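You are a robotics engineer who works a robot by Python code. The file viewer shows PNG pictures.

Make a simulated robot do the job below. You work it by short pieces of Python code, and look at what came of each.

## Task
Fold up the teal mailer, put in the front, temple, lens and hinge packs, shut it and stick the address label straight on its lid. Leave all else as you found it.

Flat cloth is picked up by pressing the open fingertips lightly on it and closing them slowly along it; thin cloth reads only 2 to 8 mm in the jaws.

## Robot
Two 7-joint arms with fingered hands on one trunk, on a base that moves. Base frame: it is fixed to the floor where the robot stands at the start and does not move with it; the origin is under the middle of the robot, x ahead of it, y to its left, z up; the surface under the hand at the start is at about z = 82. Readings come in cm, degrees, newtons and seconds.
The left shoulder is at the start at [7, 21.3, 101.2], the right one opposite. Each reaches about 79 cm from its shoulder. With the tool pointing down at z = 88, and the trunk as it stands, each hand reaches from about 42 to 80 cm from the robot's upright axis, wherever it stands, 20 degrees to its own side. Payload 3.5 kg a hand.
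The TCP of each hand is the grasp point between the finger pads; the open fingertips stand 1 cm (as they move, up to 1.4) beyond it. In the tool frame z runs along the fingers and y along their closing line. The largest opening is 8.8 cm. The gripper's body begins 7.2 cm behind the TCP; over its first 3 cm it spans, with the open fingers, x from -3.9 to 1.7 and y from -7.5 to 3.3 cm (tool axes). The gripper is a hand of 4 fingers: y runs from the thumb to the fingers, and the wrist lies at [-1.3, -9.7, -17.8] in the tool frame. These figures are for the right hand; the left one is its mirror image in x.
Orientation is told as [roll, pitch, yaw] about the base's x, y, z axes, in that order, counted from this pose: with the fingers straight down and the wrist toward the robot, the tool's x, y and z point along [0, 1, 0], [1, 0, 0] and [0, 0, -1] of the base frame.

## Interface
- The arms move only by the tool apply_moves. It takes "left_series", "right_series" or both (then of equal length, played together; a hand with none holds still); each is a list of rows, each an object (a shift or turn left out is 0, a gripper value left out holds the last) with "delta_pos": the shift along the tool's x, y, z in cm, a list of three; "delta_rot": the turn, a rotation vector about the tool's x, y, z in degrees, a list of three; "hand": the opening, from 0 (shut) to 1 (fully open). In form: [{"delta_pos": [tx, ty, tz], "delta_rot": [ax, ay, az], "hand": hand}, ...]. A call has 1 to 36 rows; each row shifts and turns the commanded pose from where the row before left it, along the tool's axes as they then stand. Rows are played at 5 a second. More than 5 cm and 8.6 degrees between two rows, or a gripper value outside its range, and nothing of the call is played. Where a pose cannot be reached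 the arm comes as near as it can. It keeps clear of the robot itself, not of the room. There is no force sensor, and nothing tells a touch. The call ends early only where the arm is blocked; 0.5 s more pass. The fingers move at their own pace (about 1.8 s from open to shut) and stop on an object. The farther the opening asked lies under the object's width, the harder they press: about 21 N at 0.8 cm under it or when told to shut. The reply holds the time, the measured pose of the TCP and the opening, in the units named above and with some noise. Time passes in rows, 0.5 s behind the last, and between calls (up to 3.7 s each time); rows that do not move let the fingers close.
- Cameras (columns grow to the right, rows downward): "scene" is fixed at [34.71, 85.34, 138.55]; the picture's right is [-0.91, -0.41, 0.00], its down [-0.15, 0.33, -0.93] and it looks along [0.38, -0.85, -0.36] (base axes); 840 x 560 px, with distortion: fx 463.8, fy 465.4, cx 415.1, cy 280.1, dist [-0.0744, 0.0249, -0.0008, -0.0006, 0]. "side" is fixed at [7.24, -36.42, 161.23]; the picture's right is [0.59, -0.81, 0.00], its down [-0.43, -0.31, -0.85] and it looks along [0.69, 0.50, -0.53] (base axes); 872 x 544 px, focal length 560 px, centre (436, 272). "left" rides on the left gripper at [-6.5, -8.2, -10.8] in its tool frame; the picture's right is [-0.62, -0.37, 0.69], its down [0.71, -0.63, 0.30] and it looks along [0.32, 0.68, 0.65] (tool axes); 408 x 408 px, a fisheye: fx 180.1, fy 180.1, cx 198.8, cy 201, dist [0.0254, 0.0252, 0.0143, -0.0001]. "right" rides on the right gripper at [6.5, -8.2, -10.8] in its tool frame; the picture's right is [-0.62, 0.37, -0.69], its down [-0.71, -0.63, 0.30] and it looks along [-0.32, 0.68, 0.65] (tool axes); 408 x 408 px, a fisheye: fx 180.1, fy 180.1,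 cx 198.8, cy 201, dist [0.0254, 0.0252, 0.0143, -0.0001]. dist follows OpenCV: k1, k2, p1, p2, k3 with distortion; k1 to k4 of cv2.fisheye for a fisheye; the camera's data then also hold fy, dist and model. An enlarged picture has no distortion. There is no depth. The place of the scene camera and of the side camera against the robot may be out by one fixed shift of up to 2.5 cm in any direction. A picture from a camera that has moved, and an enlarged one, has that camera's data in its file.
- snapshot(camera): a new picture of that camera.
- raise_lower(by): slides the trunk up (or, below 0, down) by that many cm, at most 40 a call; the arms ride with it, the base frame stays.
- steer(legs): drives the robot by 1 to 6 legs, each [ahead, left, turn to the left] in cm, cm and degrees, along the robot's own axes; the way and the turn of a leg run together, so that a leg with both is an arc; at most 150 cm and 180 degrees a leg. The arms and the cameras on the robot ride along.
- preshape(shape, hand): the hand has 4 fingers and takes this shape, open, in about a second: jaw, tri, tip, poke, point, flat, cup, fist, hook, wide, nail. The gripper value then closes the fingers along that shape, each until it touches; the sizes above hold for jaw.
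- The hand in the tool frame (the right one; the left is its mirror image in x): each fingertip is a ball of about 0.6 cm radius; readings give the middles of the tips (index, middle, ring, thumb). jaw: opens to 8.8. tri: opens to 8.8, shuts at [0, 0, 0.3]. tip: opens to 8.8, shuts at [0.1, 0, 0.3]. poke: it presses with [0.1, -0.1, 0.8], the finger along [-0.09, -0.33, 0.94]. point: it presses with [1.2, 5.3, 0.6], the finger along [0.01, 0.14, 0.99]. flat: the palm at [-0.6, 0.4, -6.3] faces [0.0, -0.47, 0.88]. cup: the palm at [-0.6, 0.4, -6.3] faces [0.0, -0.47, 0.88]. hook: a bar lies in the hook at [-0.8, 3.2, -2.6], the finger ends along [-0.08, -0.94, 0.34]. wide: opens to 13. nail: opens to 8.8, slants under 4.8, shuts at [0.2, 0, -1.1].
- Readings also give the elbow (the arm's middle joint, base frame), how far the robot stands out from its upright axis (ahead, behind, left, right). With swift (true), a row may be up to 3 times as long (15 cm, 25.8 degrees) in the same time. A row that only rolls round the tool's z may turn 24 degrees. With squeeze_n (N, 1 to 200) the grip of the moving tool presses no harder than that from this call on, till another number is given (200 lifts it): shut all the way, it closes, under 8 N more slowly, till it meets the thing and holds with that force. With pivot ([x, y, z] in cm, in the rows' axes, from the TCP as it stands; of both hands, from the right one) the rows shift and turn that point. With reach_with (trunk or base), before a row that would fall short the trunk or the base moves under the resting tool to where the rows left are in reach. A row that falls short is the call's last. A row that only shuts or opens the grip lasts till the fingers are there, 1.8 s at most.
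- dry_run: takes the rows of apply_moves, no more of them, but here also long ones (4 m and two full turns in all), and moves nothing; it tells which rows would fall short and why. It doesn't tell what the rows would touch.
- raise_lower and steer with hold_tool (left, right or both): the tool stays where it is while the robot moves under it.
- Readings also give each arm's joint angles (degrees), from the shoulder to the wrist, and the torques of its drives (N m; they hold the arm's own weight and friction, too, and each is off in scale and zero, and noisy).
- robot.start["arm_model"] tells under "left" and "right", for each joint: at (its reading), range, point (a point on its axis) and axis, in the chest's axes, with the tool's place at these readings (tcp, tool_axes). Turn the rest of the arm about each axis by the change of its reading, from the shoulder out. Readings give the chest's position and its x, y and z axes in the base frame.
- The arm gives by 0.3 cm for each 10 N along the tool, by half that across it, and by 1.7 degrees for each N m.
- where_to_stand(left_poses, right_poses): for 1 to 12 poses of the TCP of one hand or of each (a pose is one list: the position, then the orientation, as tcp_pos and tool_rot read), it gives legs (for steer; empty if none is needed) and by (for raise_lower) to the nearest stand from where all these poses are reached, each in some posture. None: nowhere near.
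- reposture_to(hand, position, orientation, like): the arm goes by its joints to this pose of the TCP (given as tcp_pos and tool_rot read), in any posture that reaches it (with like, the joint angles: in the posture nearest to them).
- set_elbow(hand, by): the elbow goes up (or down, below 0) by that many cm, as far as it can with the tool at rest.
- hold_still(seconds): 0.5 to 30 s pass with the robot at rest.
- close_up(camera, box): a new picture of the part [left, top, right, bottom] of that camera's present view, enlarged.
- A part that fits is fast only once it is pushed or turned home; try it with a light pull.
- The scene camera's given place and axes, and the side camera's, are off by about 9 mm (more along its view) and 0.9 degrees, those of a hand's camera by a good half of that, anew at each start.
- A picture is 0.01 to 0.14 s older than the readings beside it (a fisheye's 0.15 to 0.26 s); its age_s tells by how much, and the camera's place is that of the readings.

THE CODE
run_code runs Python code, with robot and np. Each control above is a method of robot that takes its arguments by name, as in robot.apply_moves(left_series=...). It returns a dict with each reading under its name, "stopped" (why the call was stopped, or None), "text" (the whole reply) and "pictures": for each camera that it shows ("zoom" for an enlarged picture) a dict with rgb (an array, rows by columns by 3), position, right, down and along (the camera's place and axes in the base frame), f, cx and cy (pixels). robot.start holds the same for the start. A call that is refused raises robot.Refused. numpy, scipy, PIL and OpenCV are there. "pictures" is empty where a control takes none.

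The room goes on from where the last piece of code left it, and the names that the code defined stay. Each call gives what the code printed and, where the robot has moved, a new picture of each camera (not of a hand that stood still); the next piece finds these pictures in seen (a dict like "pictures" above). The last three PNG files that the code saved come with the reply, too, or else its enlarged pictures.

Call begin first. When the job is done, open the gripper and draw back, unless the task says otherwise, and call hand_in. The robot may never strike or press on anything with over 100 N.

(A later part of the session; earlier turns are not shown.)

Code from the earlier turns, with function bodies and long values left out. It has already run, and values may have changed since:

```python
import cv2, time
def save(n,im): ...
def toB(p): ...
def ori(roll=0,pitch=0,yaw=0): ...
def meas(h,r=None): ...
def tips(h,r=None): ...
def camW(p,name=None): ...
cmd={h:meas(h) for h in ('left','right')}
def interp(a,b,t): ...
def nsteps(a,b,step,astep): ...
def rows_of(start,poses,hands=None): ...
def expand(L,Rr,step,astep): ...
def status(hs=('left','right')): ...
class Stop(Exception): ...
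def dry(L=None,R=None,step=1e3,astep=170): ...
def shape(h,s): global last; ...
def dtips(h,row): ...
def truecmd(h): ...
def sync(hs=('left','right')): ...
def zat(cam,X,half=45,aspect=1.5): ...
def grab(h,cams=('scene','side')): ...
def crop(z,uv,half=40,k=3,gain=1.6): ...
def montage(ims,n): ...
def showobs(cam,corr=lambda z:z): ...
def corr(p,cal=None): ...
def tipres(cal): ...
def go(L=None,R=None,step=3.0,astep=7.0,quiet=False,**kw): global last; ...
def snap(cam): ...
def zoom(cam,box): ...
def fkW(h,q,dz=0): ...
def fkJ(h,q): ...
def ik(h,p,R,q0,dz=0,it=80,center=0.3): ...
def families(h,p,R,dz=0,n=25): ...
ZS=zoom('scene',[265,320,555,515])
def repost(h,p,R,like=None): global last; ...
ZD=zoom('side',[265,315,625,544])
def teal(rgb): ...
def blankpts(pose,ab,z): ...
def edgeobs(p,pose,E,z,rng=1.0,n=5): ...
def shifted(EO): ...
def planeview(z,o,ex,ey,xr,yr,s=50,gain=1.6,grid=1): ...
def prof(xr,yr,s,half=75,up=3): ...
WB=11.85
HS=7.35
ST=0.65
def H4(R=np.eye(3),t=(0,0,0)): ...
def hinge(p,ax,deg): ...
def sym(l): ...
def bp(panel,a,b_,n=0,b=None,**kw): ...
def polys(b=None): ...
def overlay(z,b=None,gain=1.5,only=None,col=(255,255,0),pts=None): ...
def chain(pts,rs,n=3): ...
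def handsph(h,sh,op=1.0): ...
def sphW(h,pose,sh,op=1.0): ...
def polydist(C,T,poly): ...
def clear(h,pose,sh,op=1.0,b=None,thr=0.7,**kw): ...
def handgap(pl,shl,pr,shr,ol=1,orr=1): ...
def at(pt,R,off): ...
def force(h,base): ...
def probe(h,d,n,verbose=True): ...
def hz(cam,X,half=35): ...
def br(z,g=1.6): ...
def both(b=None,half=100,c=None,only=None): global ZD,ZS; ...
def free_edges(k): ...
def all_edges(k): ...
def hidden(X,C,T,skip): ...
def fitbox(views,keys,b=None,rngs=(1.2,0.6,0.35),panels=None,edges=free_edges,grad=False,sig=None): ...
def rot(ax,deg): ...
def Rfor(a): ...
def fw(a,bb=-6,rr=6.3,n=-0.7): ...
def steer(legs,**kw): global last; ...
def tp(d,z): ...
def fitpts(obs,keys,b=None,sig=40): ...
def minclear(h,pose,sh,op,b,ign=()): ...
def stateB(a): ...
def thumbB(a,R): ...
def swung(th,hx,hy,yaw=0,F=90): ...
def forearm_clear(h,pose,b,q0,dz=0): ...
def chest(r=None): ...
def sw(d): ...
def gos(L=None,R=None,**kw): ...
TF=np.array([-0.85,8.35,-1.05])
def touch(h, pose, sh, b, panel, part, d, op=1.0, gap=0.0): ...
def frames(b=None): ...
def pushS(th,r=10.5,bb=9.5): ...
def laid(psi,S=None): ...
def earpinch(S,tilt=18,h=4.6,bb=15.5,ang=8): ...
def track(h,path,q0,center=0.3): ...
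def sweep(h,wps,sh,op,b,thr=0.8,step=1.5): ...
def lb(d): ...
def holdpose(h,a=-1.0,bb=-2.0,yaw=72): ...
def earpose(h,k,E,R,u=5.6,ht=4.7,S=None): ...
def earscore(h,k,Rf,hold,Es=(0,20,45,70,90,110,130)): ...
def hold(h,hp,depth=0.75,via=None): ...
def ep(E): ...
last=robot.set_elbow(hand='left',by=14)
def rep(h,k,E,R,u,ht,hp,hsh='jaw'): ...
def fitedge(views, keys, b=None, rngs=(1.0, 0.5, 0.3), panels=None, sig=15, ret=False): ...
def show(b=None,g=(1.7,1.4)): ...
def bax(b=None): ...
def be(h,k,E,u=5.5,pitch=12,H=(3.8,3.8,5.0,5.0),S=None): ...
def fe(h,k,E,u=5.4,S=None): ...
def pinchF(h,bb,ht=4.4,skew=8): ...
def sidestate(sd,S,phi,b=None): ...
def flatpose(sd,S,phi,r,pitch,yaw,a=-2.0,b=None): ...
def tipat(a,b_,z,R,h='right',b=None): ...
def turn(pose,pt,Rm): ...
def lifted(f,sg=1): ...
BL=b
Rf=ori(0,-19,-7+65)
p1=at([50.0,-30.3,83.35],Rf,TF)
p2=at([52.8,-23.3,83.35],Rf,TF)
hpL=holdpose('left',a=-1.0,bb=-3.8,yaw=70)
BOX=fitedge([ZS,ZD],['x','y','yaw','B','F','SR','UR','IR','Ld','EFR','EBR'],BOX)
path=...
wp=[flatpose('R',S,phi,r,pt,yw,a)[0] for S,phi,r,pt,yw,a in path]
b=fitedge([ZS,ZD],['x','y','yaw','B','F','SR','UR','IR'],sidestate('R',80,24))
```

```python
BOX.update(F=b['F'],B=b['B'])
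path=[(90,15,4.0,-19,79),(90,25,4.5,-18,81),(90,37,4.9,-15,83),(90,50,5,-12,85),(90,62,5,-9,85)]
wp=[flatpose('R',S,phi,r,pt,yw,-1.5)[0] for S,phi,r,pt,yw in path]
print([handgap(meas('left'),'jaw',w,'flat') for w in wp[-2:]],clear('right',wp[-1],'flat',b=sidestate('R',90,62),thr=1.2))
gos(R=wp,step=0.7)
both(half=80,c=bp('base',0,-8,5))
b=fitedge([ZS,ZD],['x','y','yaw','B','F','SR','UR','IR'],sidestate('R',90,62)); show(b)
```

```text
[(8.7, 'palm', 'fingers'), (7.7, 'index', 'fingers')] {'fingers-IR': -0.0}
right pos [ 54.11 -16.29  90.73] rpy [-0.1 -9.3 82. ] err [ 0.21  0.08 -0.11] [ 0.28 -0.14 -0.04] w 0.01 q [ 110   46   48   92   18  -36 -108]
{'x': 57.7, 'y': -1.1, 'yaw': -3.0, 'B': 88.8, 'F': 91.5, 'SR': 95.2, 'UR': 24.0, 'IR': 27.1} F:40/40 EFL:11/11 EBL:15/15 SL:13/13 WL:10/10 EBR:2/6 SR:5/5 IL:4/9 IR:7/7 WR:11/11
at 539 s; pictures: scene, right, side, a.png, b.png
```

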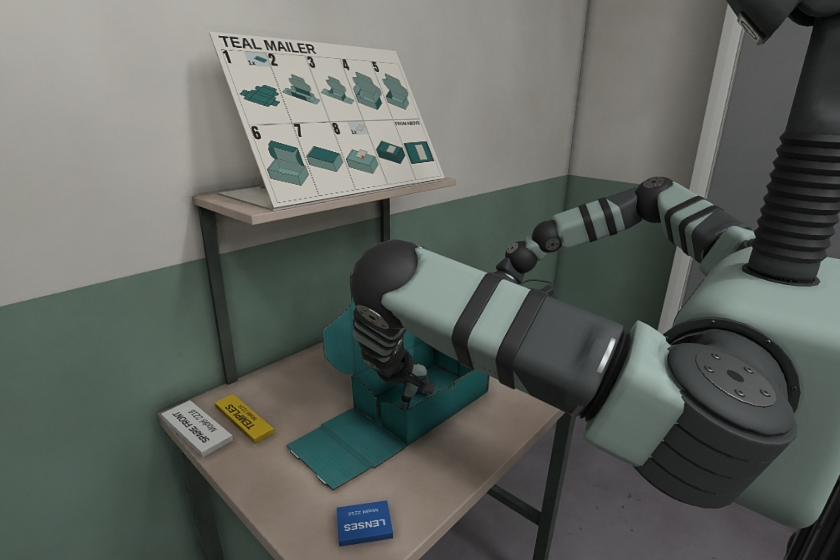

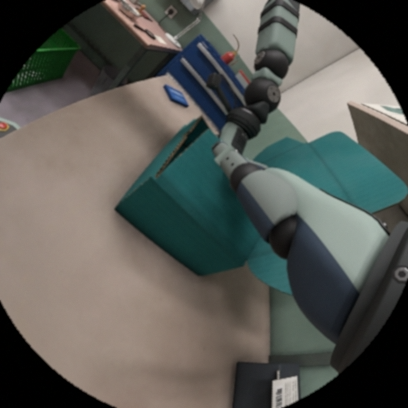

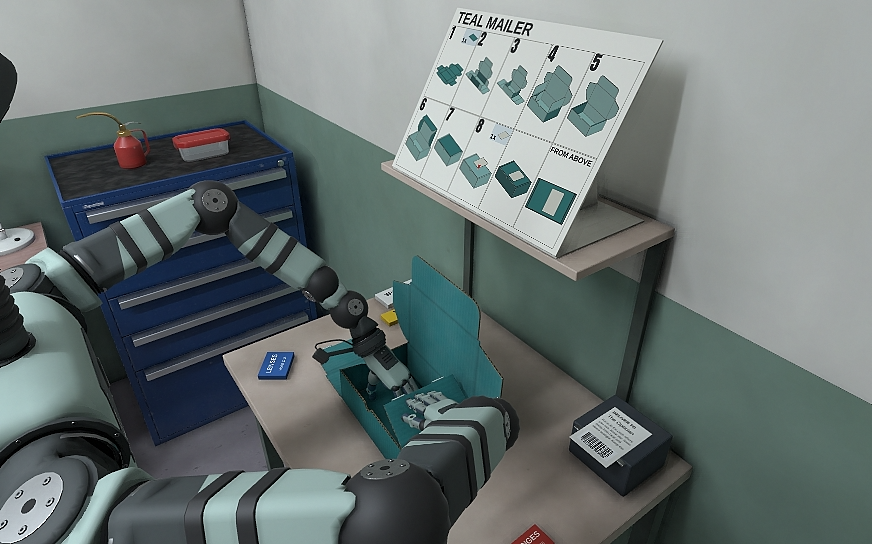

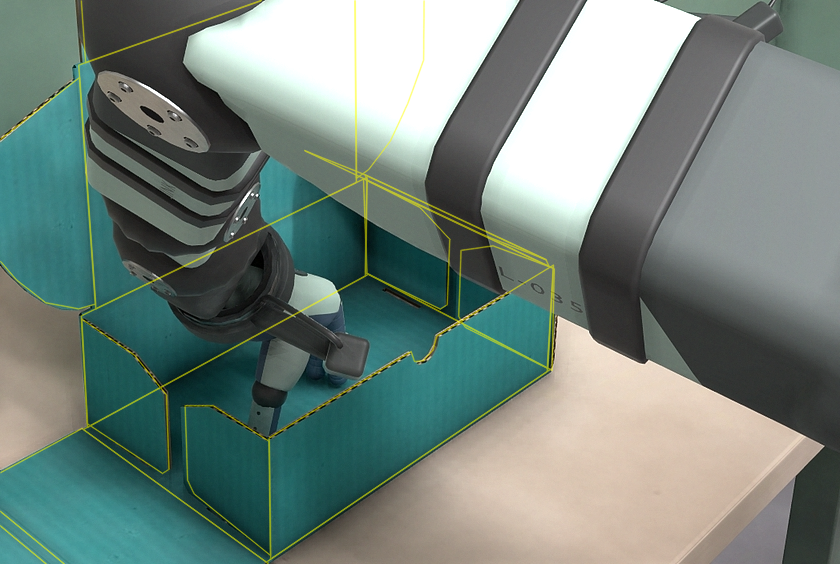

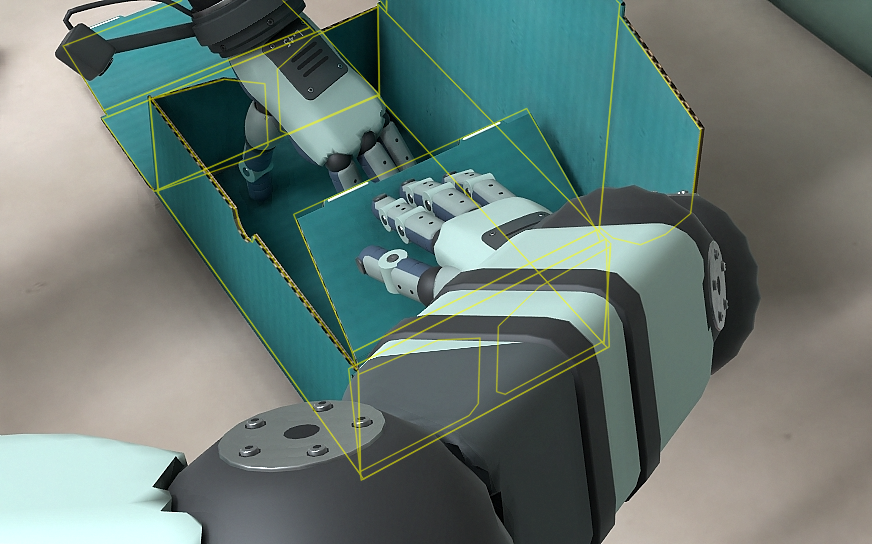

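```python
path=[(91,72,5.1,-6,85),(91,84,5.2,-3,85),(91,95,5.3,0,85),(91,106,5.4,3,85)]
wp=[flatpose('R',S,phi,r,pt,yw,-1.5)[0] for S,phi,r,pt,yw in path]
print([handgap(meas('left'),'jaw',w,'flat') for w in wp[-2:]],clear('right',wp[-1],'flat',b=sidestate('R',91,106),thr=1.2))
b0=np.array(last['right_joint torques'])
gos(R=wp,step=0.7); print(force('right',b0))
both(half=80,c=bp('base',0,-8,5)); ZL=hz('left',bp('base',0,-9,5),75)
b=fitedge([ZS,ZD],['x','y','yaw','B','F','SR','UR','IR'],sidestate('R',91,104)); show(b); save('c.png',cv2.resize(overlay(ZL,b),None,fx=2,fy=2))
```

```text
[(5.0, 'index', 'fingers'), (4.4, 'index', 'fingers')] {'fingers-IR': -0.1}
right pos [ 53.9  -15.05  88.54] rpy [-0.   2.5 82. ] err [-0.04  0.    0.02] [ 0.5  -0.07 -0.02] w 0.01 q [ 112   37   45   92   24  -30 -105]
[0.02 1.5  0.81]
{'x': 57.7, 'y': -1.1, 'yaw': -3.0, 'B': 88.8, 'F': 91.3, 'SR': 94.0, 'UR': 41.0, 'IR': 52.9} F:28/28 EFL:11/11 EBL:15/15 SL:13/13 WL:10/10 EBR:0/5 SR:7/8 IR:16/18 IL:4/9 WR:12/12
at 544 s; pictures: scene, right, side, a.png, b.png, c.png
```

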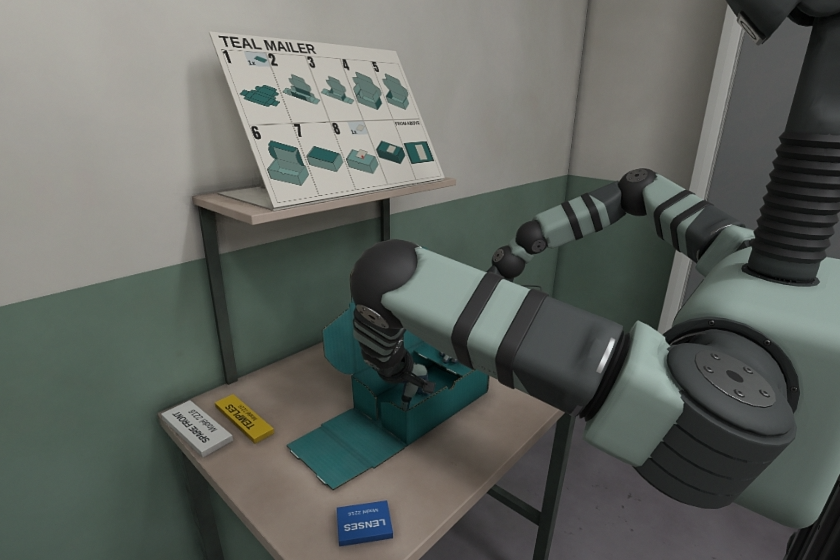

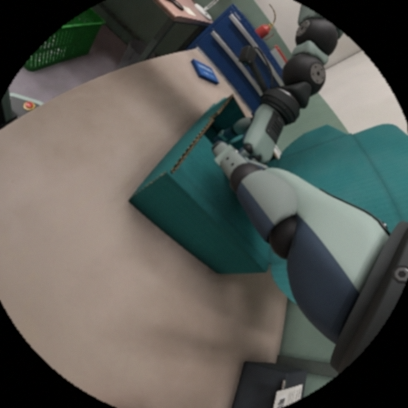

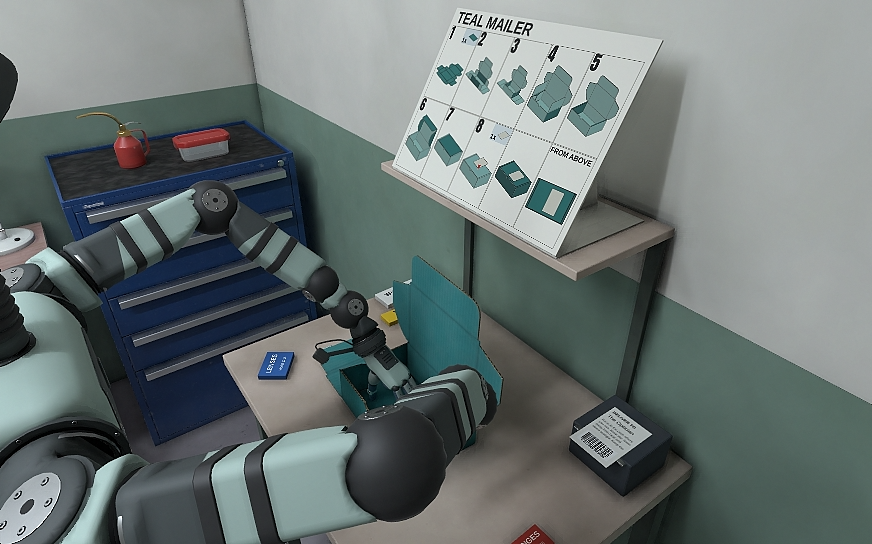

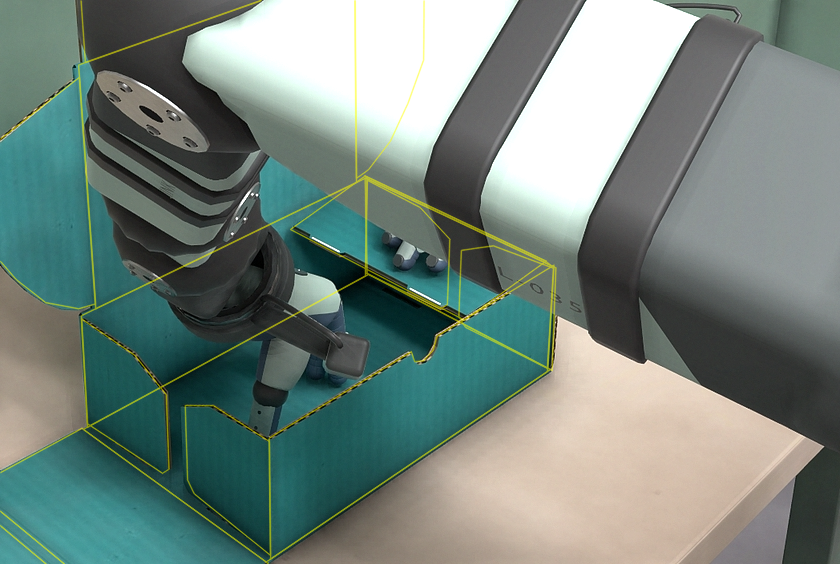

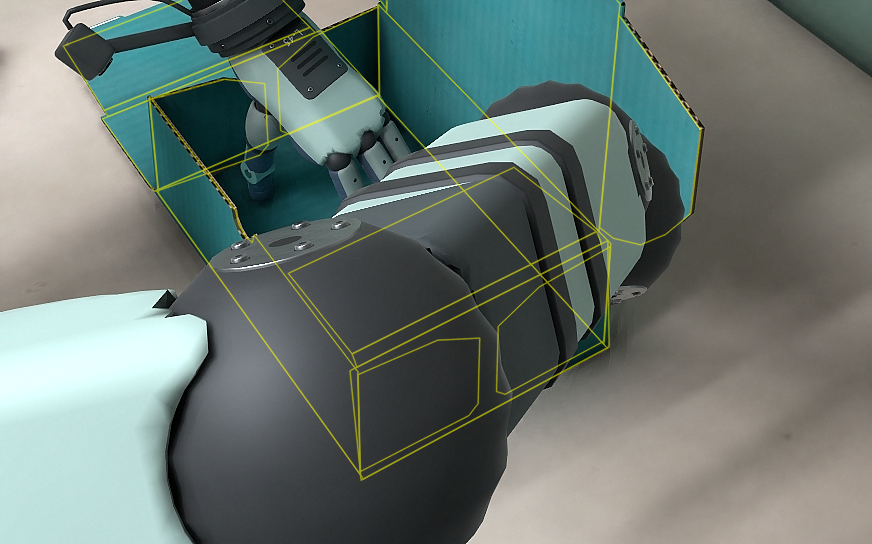

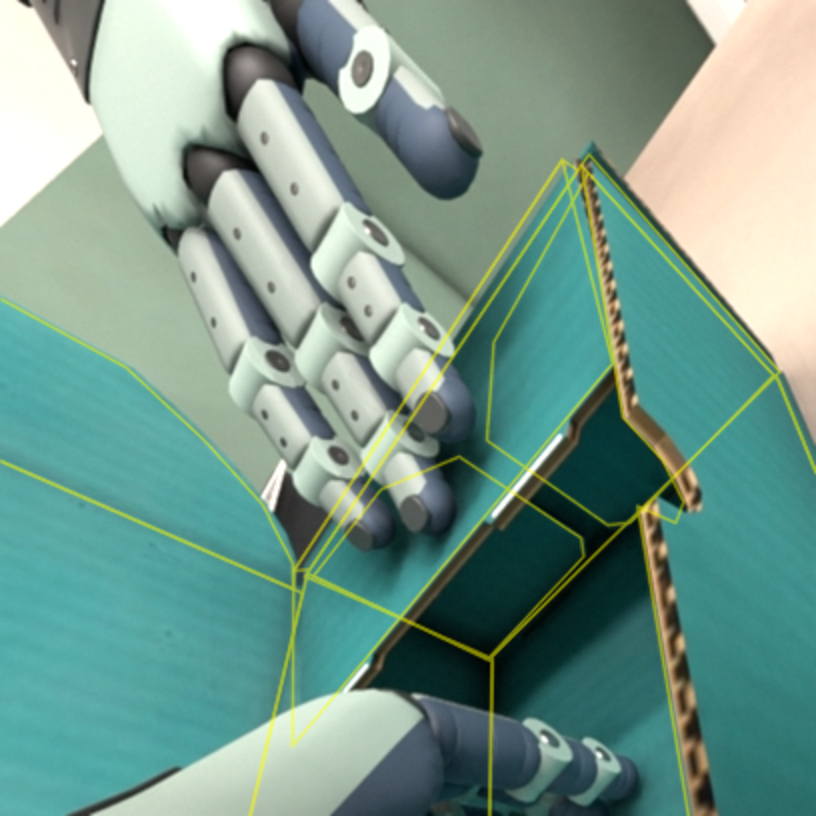

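```python
path=[(90,85,5.2,0,85),(86,65,5.2,-3,85),(76,55,5.2,-5,85),(66,45,5.2,-8,85),(56,35,5.2,-10,85)]
wp=[flatpose('R',S,phi,r,pt,yw,-1.5)[0] for S,phi,r,pt,yw in path]
gos(R=wp,step=1.2)
gos(R=[(np.array([50,-32,96.]),ori(0,-10,70))],quiet=True)
shape('right','jaw')
both(half=80,c=bp('base',0,-10,5))
b=fitedge([ZS,ZD],['x','y','yaw','B','F','SR','UR','IR'],sidestate('R',68,64),rngs=(2,1,0.5,0.3)); show(b)
```

```text
right pos [ 53.4  -25.57  91.74] rpy [-0.3 -9.9 82.3] err [-0.02  0.07  0.01] [-0.14 -0.28  0.23] w 0.01 q [ 116   54   41   86   22  -49 -118]
right jaw [[0.49, 4.98, 0.2], [-0.89, 5.09, 0.29], [-2.3, 5.46, -0.21], [0.64, -4.38, 0.33]] None
{'x': 57.7, 'y': -1.1, 'yaw': -3.1, 'B': 88.7, 'F': 91.4, 'SR': 69.6, 'UR': 44.5, 'IR': 17.2} F:40/40 EFL:11/11 EBL:12/12 SL:11/11 WL:6/6 EBR:0/5 SR:18/19 IL:3/3 EFR:1/1 IR:15/16 WR:18/18
at 553 s; pictures: scene, right, side, a.png, b.png
```

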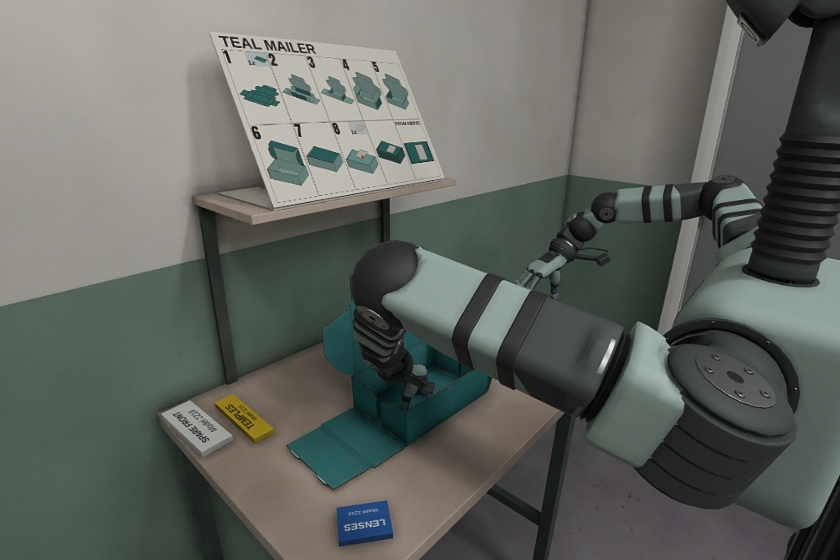

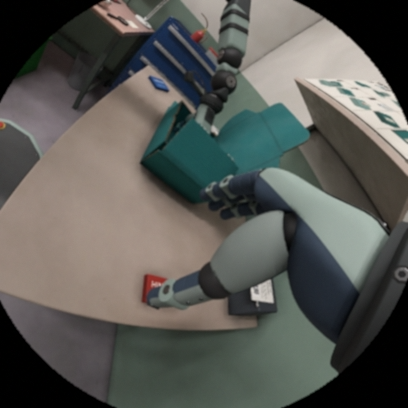

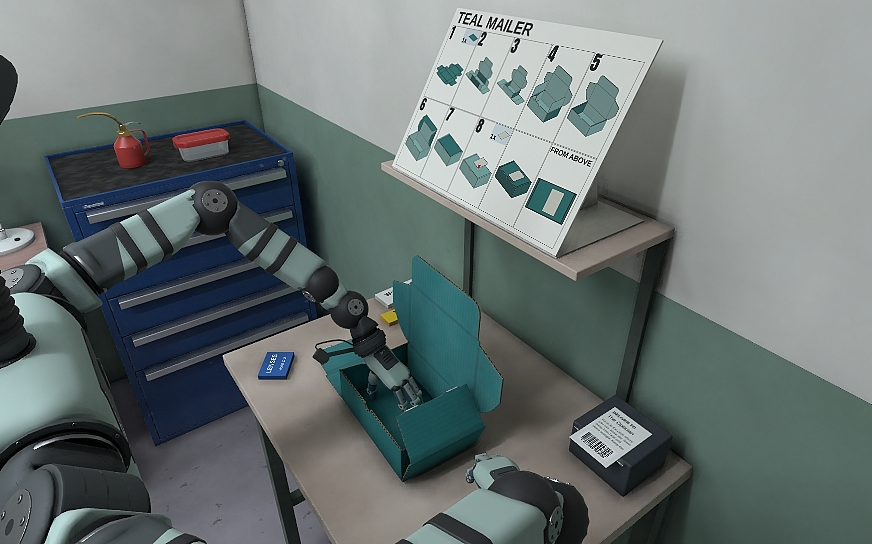

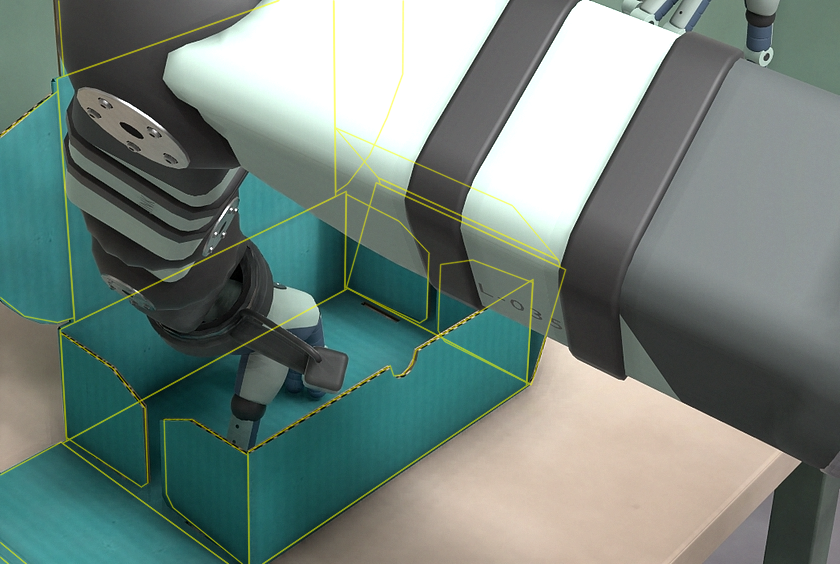

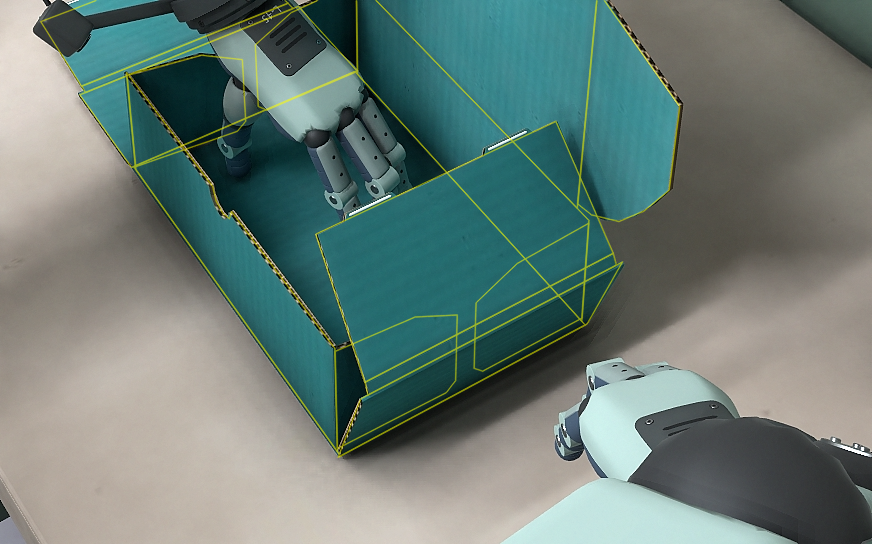

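```python
BOX=b
def jawpose(sd,S,phi,r,pitch,gap=None,op=None,a=-0.9,yaw=90,off=0.0,b=None):
    sg=1 if sd=='L' else -1; bb=sidestate(sd,S,phi,b); R=ori(0,pitch,bb['yaw']-sg*yaw)
    Pf=bp('I'+sd,a,sg*(WB+HS+ST+r),-0.72-off,b=bb); T=frames(bb)['S'+sd]; n=T[:3,2]; y=R[:,1]
    if op is None:
        d=((Pf-T[:3,3])@n+0.72+gap)/(y@n); op=float(np.clip((d-1.3)/8.65,0,1))
    yf=0.6+4.35*op
    return (Pf-R@np.array([0,yf,0.28]),R,op),bb
stages=[(70,62,5.2,-22,None,0.85,1.2),(72,62,5.2,-22,None,0.85,0),(82,66,5.2,-22,None,0.85,0),(90,74,5.2,-22,None,0.85,0),(91,87,5.2,-21,None,0.78,0),(91,100,5.2,-17,0.3,None,0),(91,115,5.2,-10,0.2,None,0),(90,130,5.1,-3,0.1,None,0),(90,145,5.0,2,0.1,None,0),(90,158,4.9,4,0.1,None,0),(90,170,4.8,3,0,None,0),(90,180,4.7,0,0,None,0)]
def jp(sd,st): return jawpose(sd,*st[:4],gap=st[4],op=st[5],off=st[6])
q=np.array(last['right_joint angles'])
for st in stages:
    ps,bb=jp('R',st); q,e,m,P=ik('right',ps[0],ps[1],q)
    print(st[:2],ps[0],round(ps[2],2),round(e,1),round(m),clear('right',ps,'jaw',ps[2],b=bb,thr=0.6),handgap(meas('left'),'jaw',ps,'jaw',1,ps[2]))
```

```text
(70, 62) [ 55.92 -17.34  93.63] 0.85 0.0 61 {} (12.6, 'index', 'mid')
(72, 62) [ 55.99 -16.03  92.8 ] 0.85 0.0 60 {'index-IR': 0.1, 'mid-IR': 0.1, 'ring f-IR': 0.1} (11.0, 'index', 'mid')
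(82, 66) [ 56.11 -13.73  92.17] 0.85 0.0 60 {'index-IR': 0.1, 'mid-IR': 0.1, 'ring f-IR': 0.1} (8.7, 'index', 'mid')
(90, 74) [ 56.22 -11.82  90.93] 0.85 0.0 56 {'index-IR': 0.1, 'mid-IR': 0.1, 'ring f-IR': 0.1} (6.4, 'index', 'mid')
(91, 87) [ 56.26 -10.99  89.83] 0.78 0.0 53 {'index-IR': 0.1, 'mid-IR': 0.1, 'ring f-IR': 0.1} (5.3, 'index', 'mid')
(91, 100) [ 56.29 -10.5   89.  ] 0.67 0.0 50 {'thumb-EFR': 0.5, 'thumb-SR': 0.3, 'index-IR': 0.1, 'mid-IR': 0.1, 'ring f-IR': 0.1} (4.5, 'index', 'mid')
(91, 115) [ 56.29 -10.52  88.05] 0.61 0.0 45 {'thumb-EFR': 0.4, 'thumb-SR': 0.2, 'index-IR': 0.1, 'mid-IR': 0.1, 'ring f-IR': 0.1} (4.1, 'index', 'mid')
(90, 130) [ 56.27 -10.83  87.32] 0.52 0.0 41 {'thumb-EFR': 0.4, 'thumb-SR': 0.1, 'thumb-UR': 0.3, 'index-IR': 0.1, 'mid-IR': 0.1, 'ring f-IR': 0.1} (4.5, 'index', 'mid')
(90, 145) [ 56.25 -11.24  86.52] 0.42 0.0 39 {'thumb-EFR': 0.4, 'thumb-SR': 0.1, 'thumb-UR': 0.3, 'index-IR': 0.0, 'mid-IR': 0.0, 'ring f-IR': 0.0} (4.8, 'index', 'mid')
(90, 158) [ 56.22 -11.7   85.91] 0.31 0.0 38 {'thumb-EFR': 0.4, 'thumb-SR': 0.1, 'thumb-UR': 0.4, 'index-IR': 0.0, 'mid-IR': 0.0, 'ring f-IR': 0.0} (5.1, 'index', 'mid')
(90, 170) [ 56.2  -12.12  85.45] 0.19 0.0 40 {'thumb-EFR': 0.3, 'thumb-SR': 0.0, 'index-IR': 0.0, 'mid-IR': 0.0, 'ring f-IR': 0.0} (5.6, 'index', 'mid')
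(90, 180) [ 56.18 -12.55  85.22] 0.09 0.0 42 {'index-EFR': 0.4, 'mid-EFR': 0.5, 'thumb-EFR': 0.3, 'ring f-EBR': 0.5, 'thumb-SR': 0.0, 'index-IR': 0.0, 'mid-IR': 0.0, 'ring f-IR': 0.0} (6.4, 'index', 'mid')
at 553 s; pictures: none, as the robot has not moved
```

```python
stages=[(70,62,5.2,-22,None,0.85,1.2),(72,62,5.2,-22,None,0.85,0),(82,66,5.2,-22,None,0.85,0),(90,74,5.2,-22,None,0.85,0),(91,87,5.2,-21,None,0.78,0),(91,100,5.2,-17,0.25,None,0),(91,115,5.2,-11,0.15,None,0),(90,130,5.1,-5,0.1,None,0),(90,145,5.0,-2,0.1,None,0),(90,158,4.9,0,0.1,None,0),(90,170,4.8,0,0,None,0),(90,180,4.7,0,0,None,0)]
W=[jp('R',st)[0] for st in stages]
gos(R=[(W[0][0]+[0,-2,3],W[0][1],0.85),W[0]],step=2.5,quiet=True); print(last['right_fingertips'])
gos(R=W[1:8],step=0.5,astep=3); print(last['right_fingertips'],W[7][2])
both(half=80,c=bp('base',0,-8,5)); ZL=hz('left',bp('base',0,-9,5),75)
b=fitedge([ZS,ZD],['x','y','yaw','B','F','SR','UR','IR'],sidestate('R',90,128)); show(b); save('b.png',cv2.resize(overlay(ZL,b),None,fx=2,fy=2)); save('c.png',cv2.resize(br(snap('right')),None,fx=2,fy=2))
```

```text
[[0.53, 4.33, 0.28], [-0.88, 4.41, 0.32], [-2.26, 4.46, 0.09], [0.03, -4.47, 0.22]]
right pos [ 56.25 -10.87  87.26] rpy [-0.1 -5.5 87.1] err [-0.02 -0.03  0.04] [ 0.49 -0.13  0.22] w 4.49 q [ 106   32   47   82   14  -37 -106]
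[[0.4, 2.6, 0.26], [-0.96, 3.08, 0.27], [-2.3, 2.98, 0.0], [-0.02, -2.79, 0.23]] 0.5203245808992956
{'x': 57.7, 'y': -1.1, 'yaw': -3.0, 'B': 88.8, 'F': 90.9, 'SR': 94.9, 'UR': 60.0, 'IR': 61.2} F:28/28 EFL:12/13 EBL:15/15 SL:13/13 WL:9/9 SR:4/4 IR:2/2 IL:3/8 EBR:0/1 WR:9/9
at 568 s; pictures: scene, right, side, a.png, b.png, c.png
```

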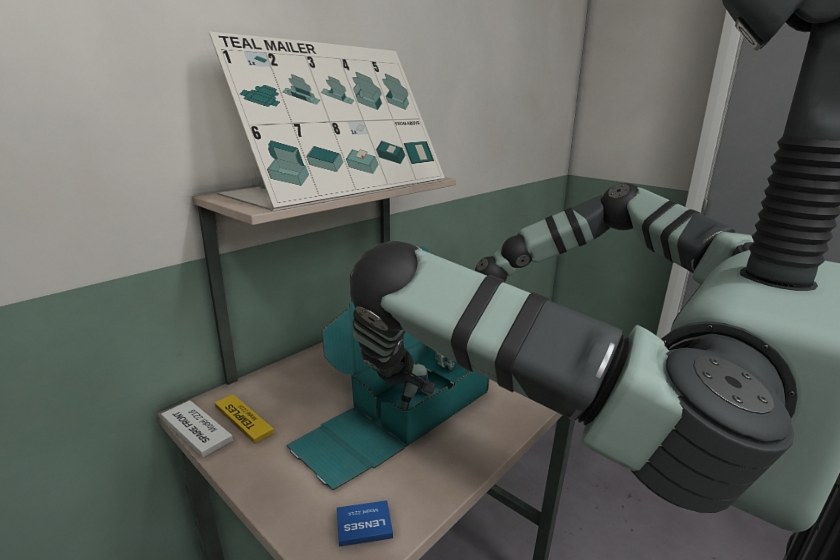

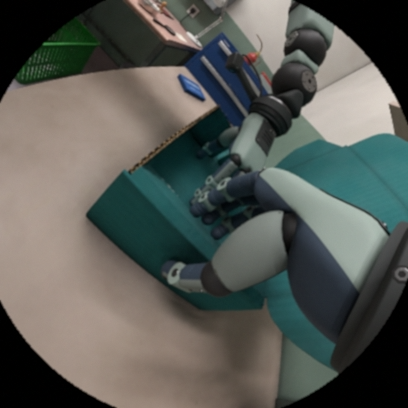

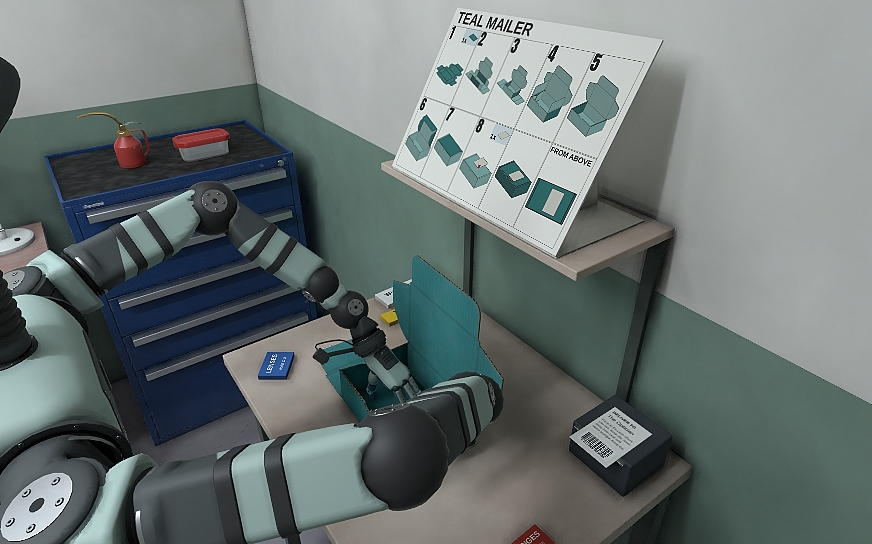

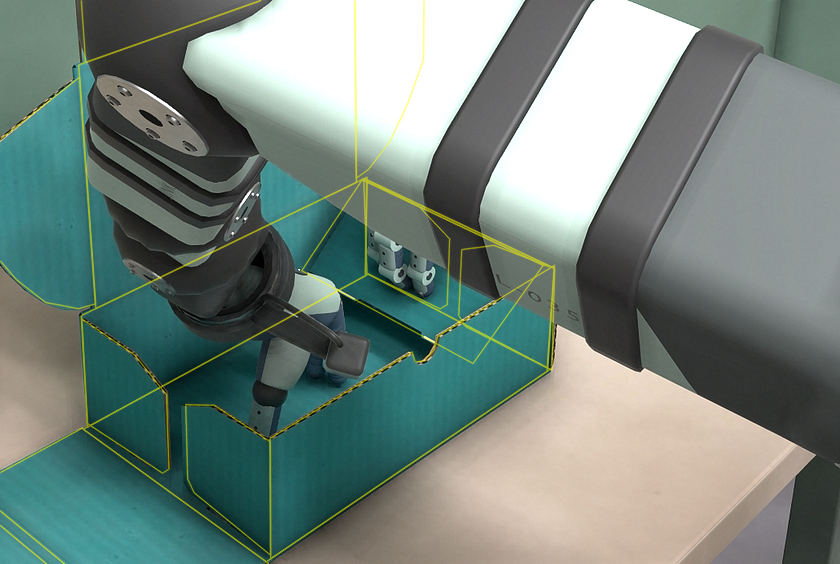

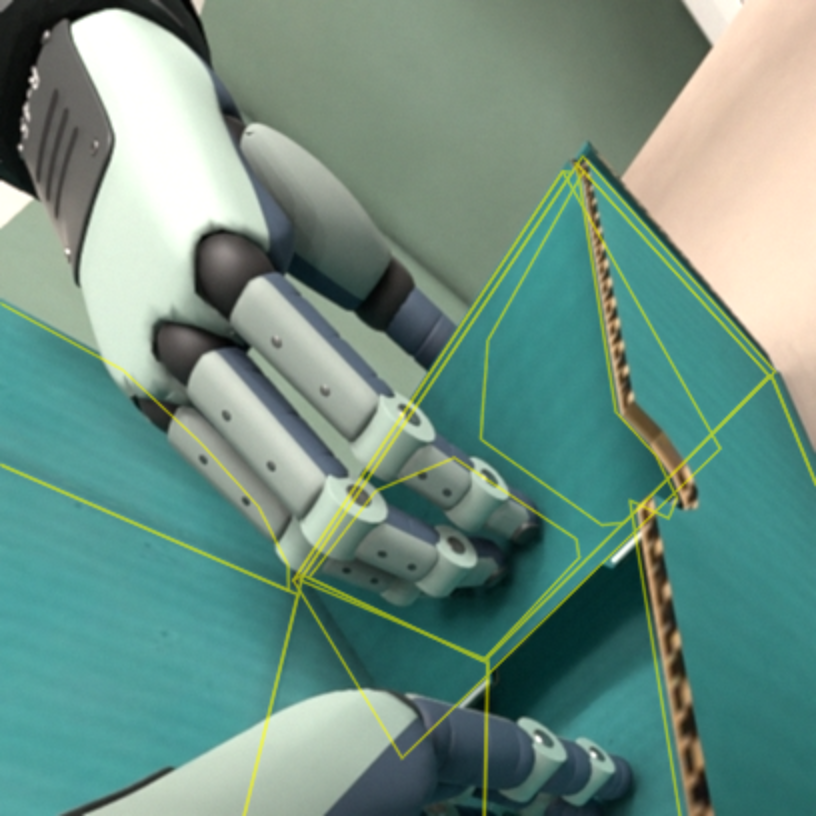

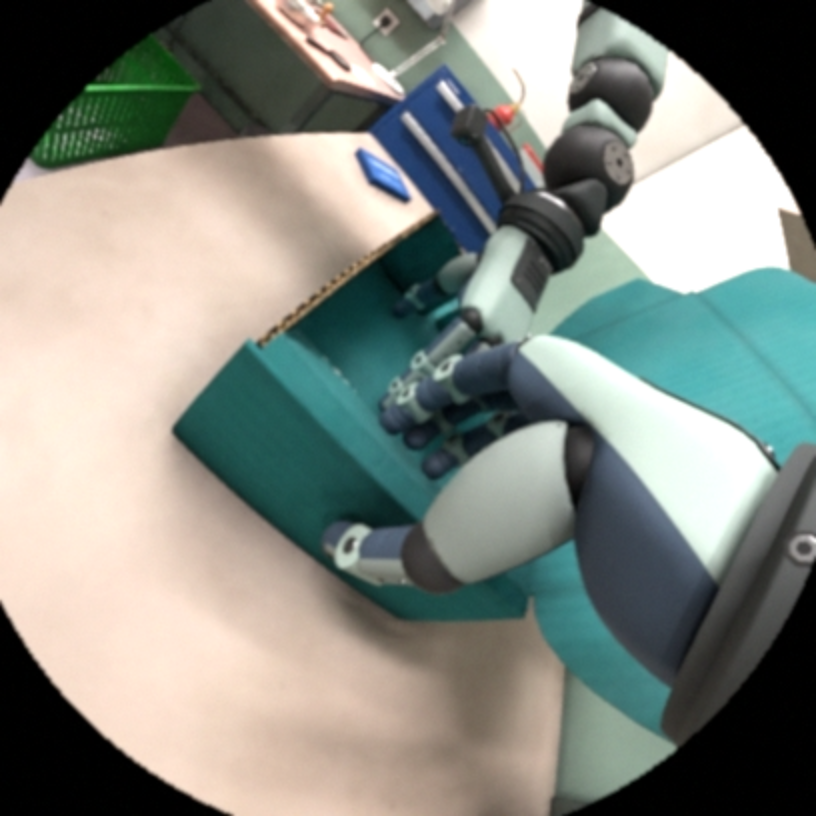

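```python
gos(R=W[8:11],step=0.3,astep=2,squeeze_n=12); print(last['right_fingertips'],W[10][2])
ZL=hz('left',bp('base',1,-10,2),50); ZS=zat('scene',bp('base',2,-10,1),40)
save('a.png',br(ZS,2.0)); save('b.png',cv2.resize(br(ZL,1.8),None,fx=2,fy=2))
```

```text
right pos [ 56.2  -12.21  85.42] rpy [ 0.1 -0.1 87.1] err [ 0.   -0.07  0.05] [0.11 0.09 0.22] w 2.73 q [ 105   30   46   81   19  -35 -108]
[[0.51, 1.83, 0.23], [-0.95, 1.92, 0.19], [-2.32, 2.04, -0.08], [0.03, -1.31, 0.06]] 0.1861386576566106
at 573 s; pictures: scene, right, side, a.png, b.png
```

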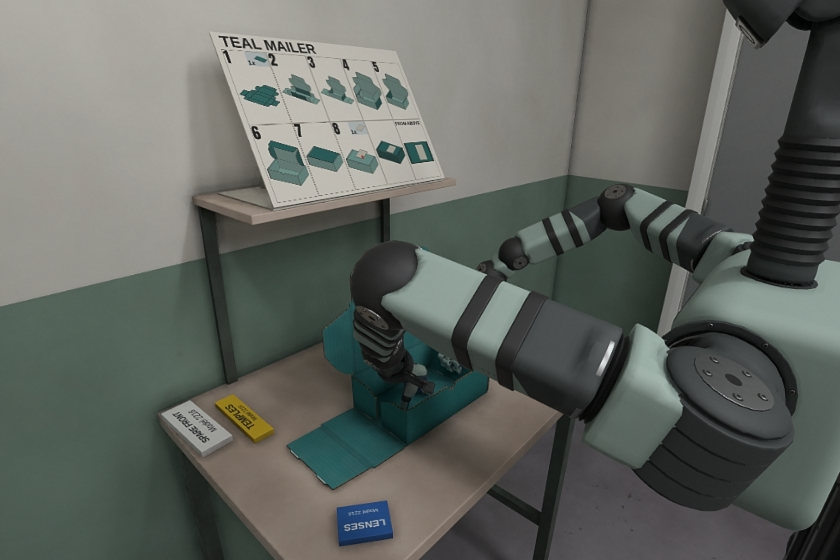

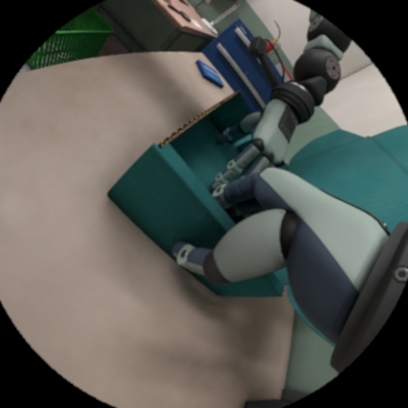

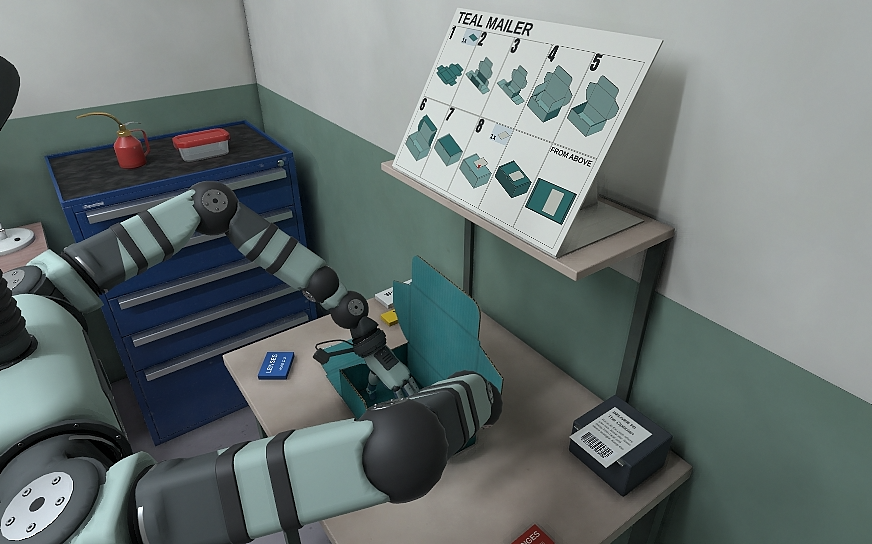

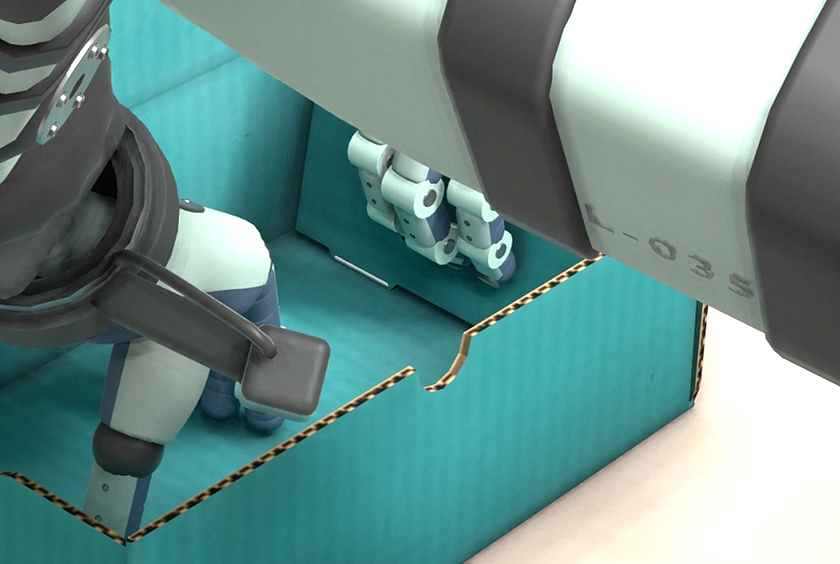

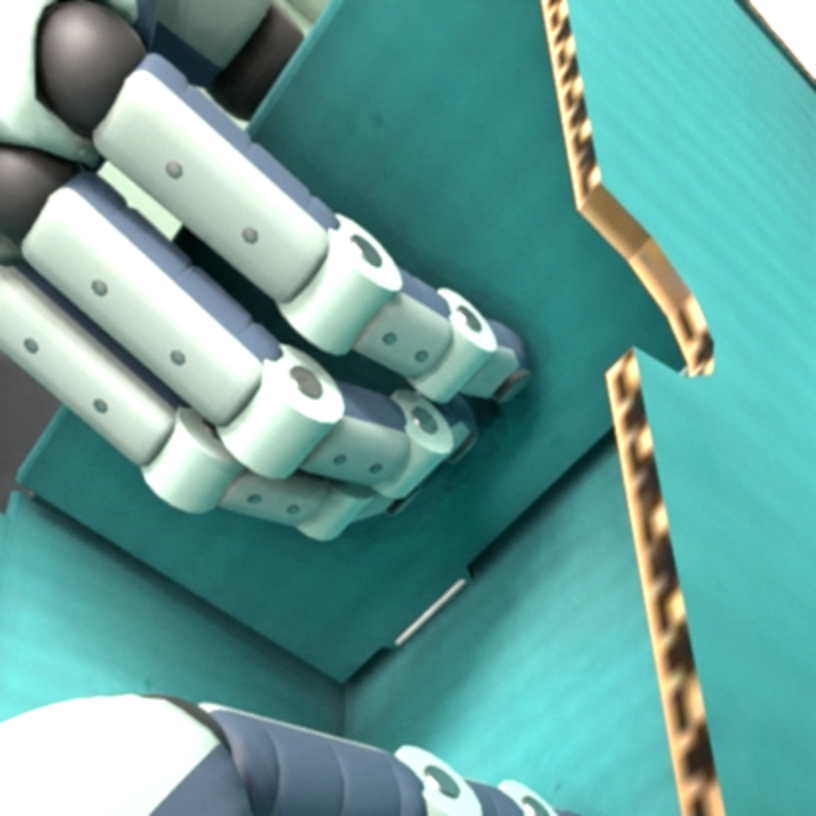

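```python
gos(R=[W[11],(None,None,0.0),(None,None,0.0)],step=0.2,astep=2,squeeze_n=12); print(last['right_fingertips'])
ZL=hz('left',bp('base',1,-10,2),50); ZS=zat('scene',bp('base',2,-10,1),40)
save('a.png',br(ZS,2.0)); save('b.png',cv2.resize(br(ZL,1.8),None,fx=2,fy=2))
```

```text
right pos [ 56.18 -12.42  85.42] rpy [ 0.1 -0.3 87.3] err [-0.    0.13  0.2 ] [0.3  0.08 0.43] w 1.58 q [ 105   31   46   81   18  -36 -109]
[[0.6, 1.48, 0.32], [-0.95, 1.49, 0.2], [-2.37, 1.5, -0.08], [0.07, -1.12, 0.22]]
at 578 s; pictures: scene, right, side, a.png, b.png
```

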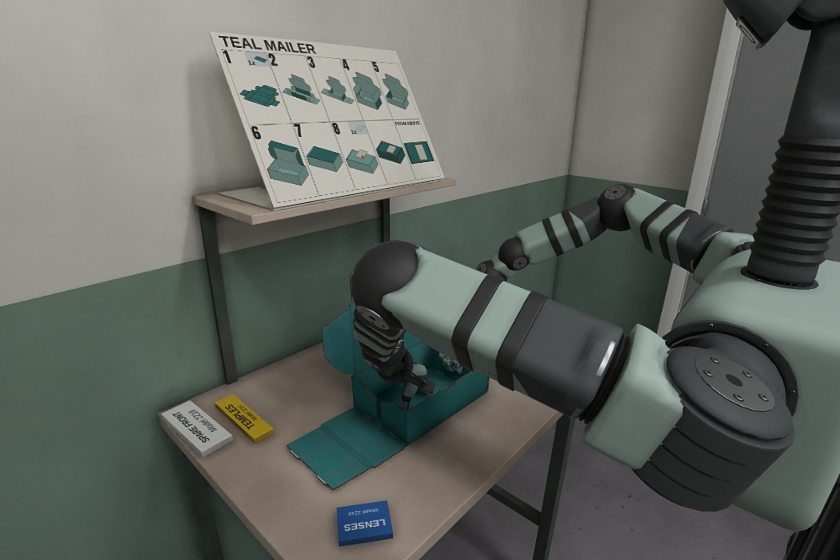

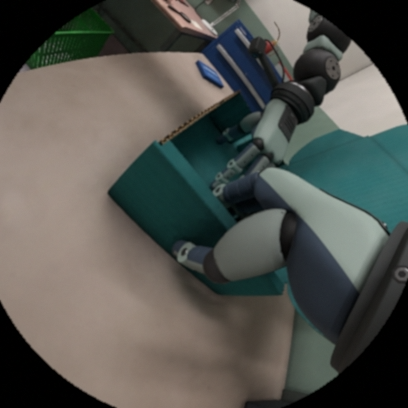

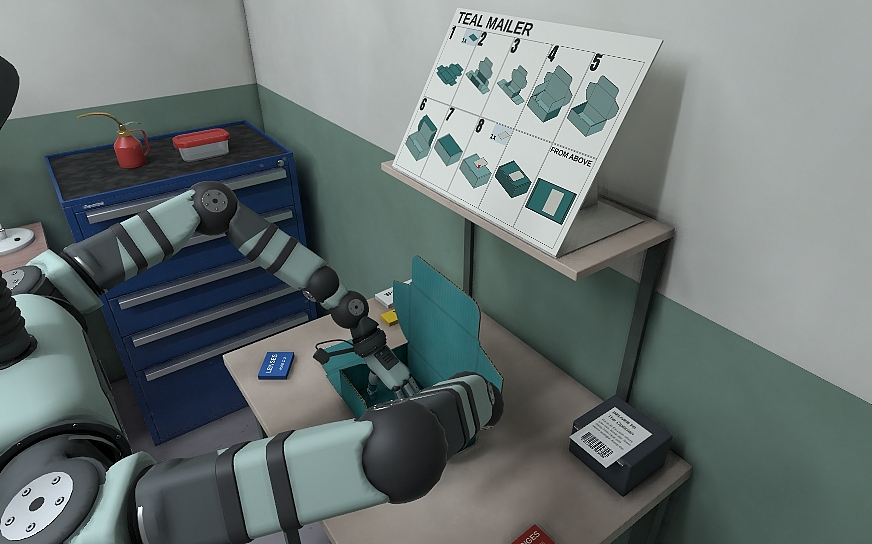

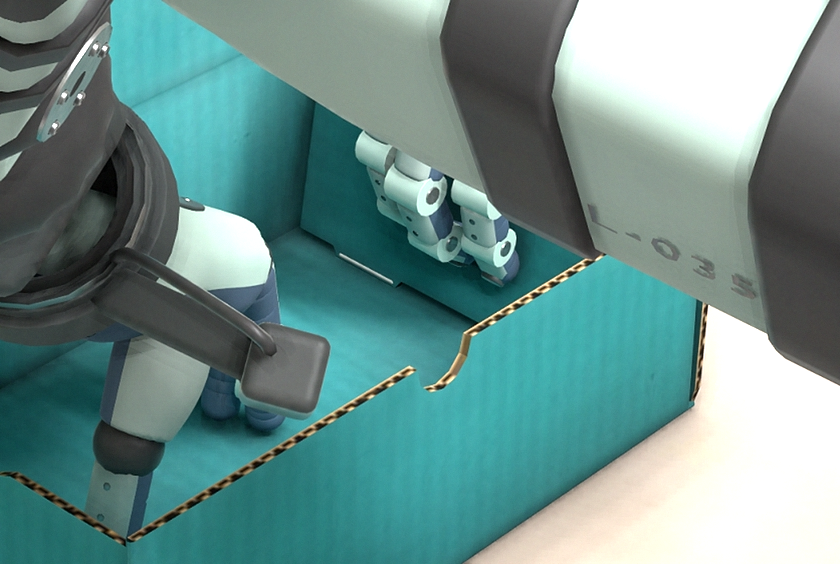

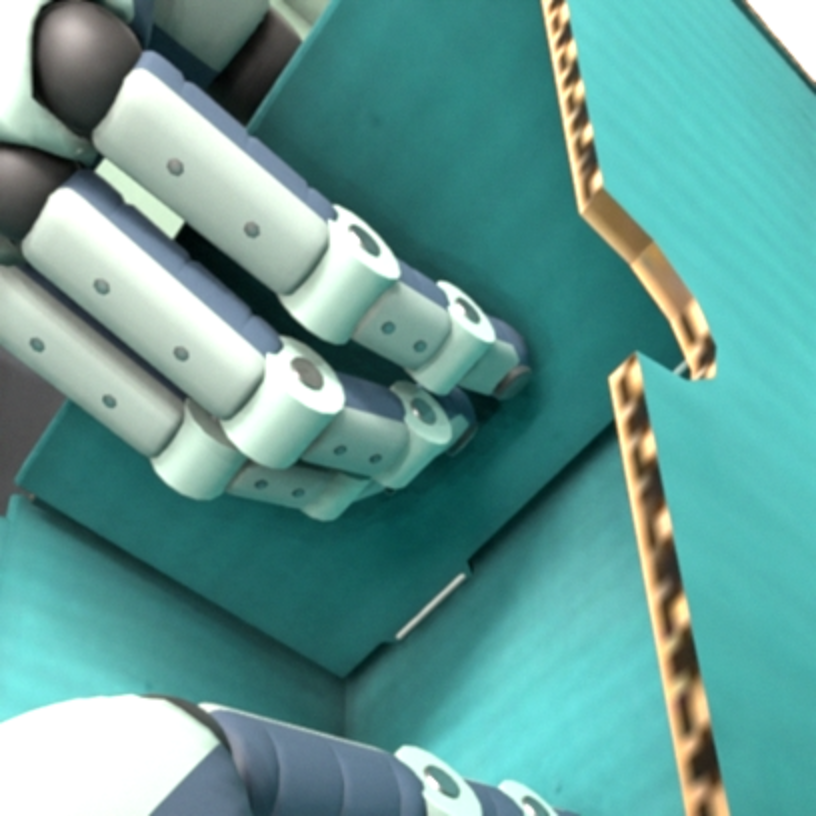

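```python
ea,eb=bax()
th=tips('right')[3]; P1=cmd['right']
for k in (1,2):
    ps=turn(P1,th,rot(ea,4*k)); ps=(ps[0]+[0,0,0.15*k],ps[1])
    go(R=[ps,(None,None,0.0)],step=0.1,astep=1.5); print(last['right_fingertips'])
ZL=hz('left',bp('base',1,-10,2),50); ZS=zat('scene',bp('base',2,-10,1),40)
save('a.png',br(ZS,2.0)); save('b.png',cv2.resize(br(ZL,1.8),None,fx=2,fy=2))
```

```text
right pos [ 56.24 -12.6   85.43] rpy [-0. -4. 87.] err [ 0.06 -0.05 -0.01] [-0.    0.    0.12] w 1.58 q [ 103   33   47   80   16  -37 -109]
[[0.41, 1.32, 0.31], [-0.89, 1.43, 0.17], [-2.34, 1.45, 0.03], [0.0, -0.92, 0.18]]
right pos [ 56.33 -12.68  85.45] rpy [ 0.  -7.8 87. ] err [ 0.15 -0.13 -0.21] [-0.2   0.01  0.12] w 1.39 q [ 102   35   48   80   13  -39 -110]
[[0.6, 1.18, 0.26], [-0.91, 1.26, 0.14], [-2.34, 1.45, 0.03], [0.0, -0.92, 0.18]]
at 583 s; pictures: scene, right, side, a.png, b.png
```

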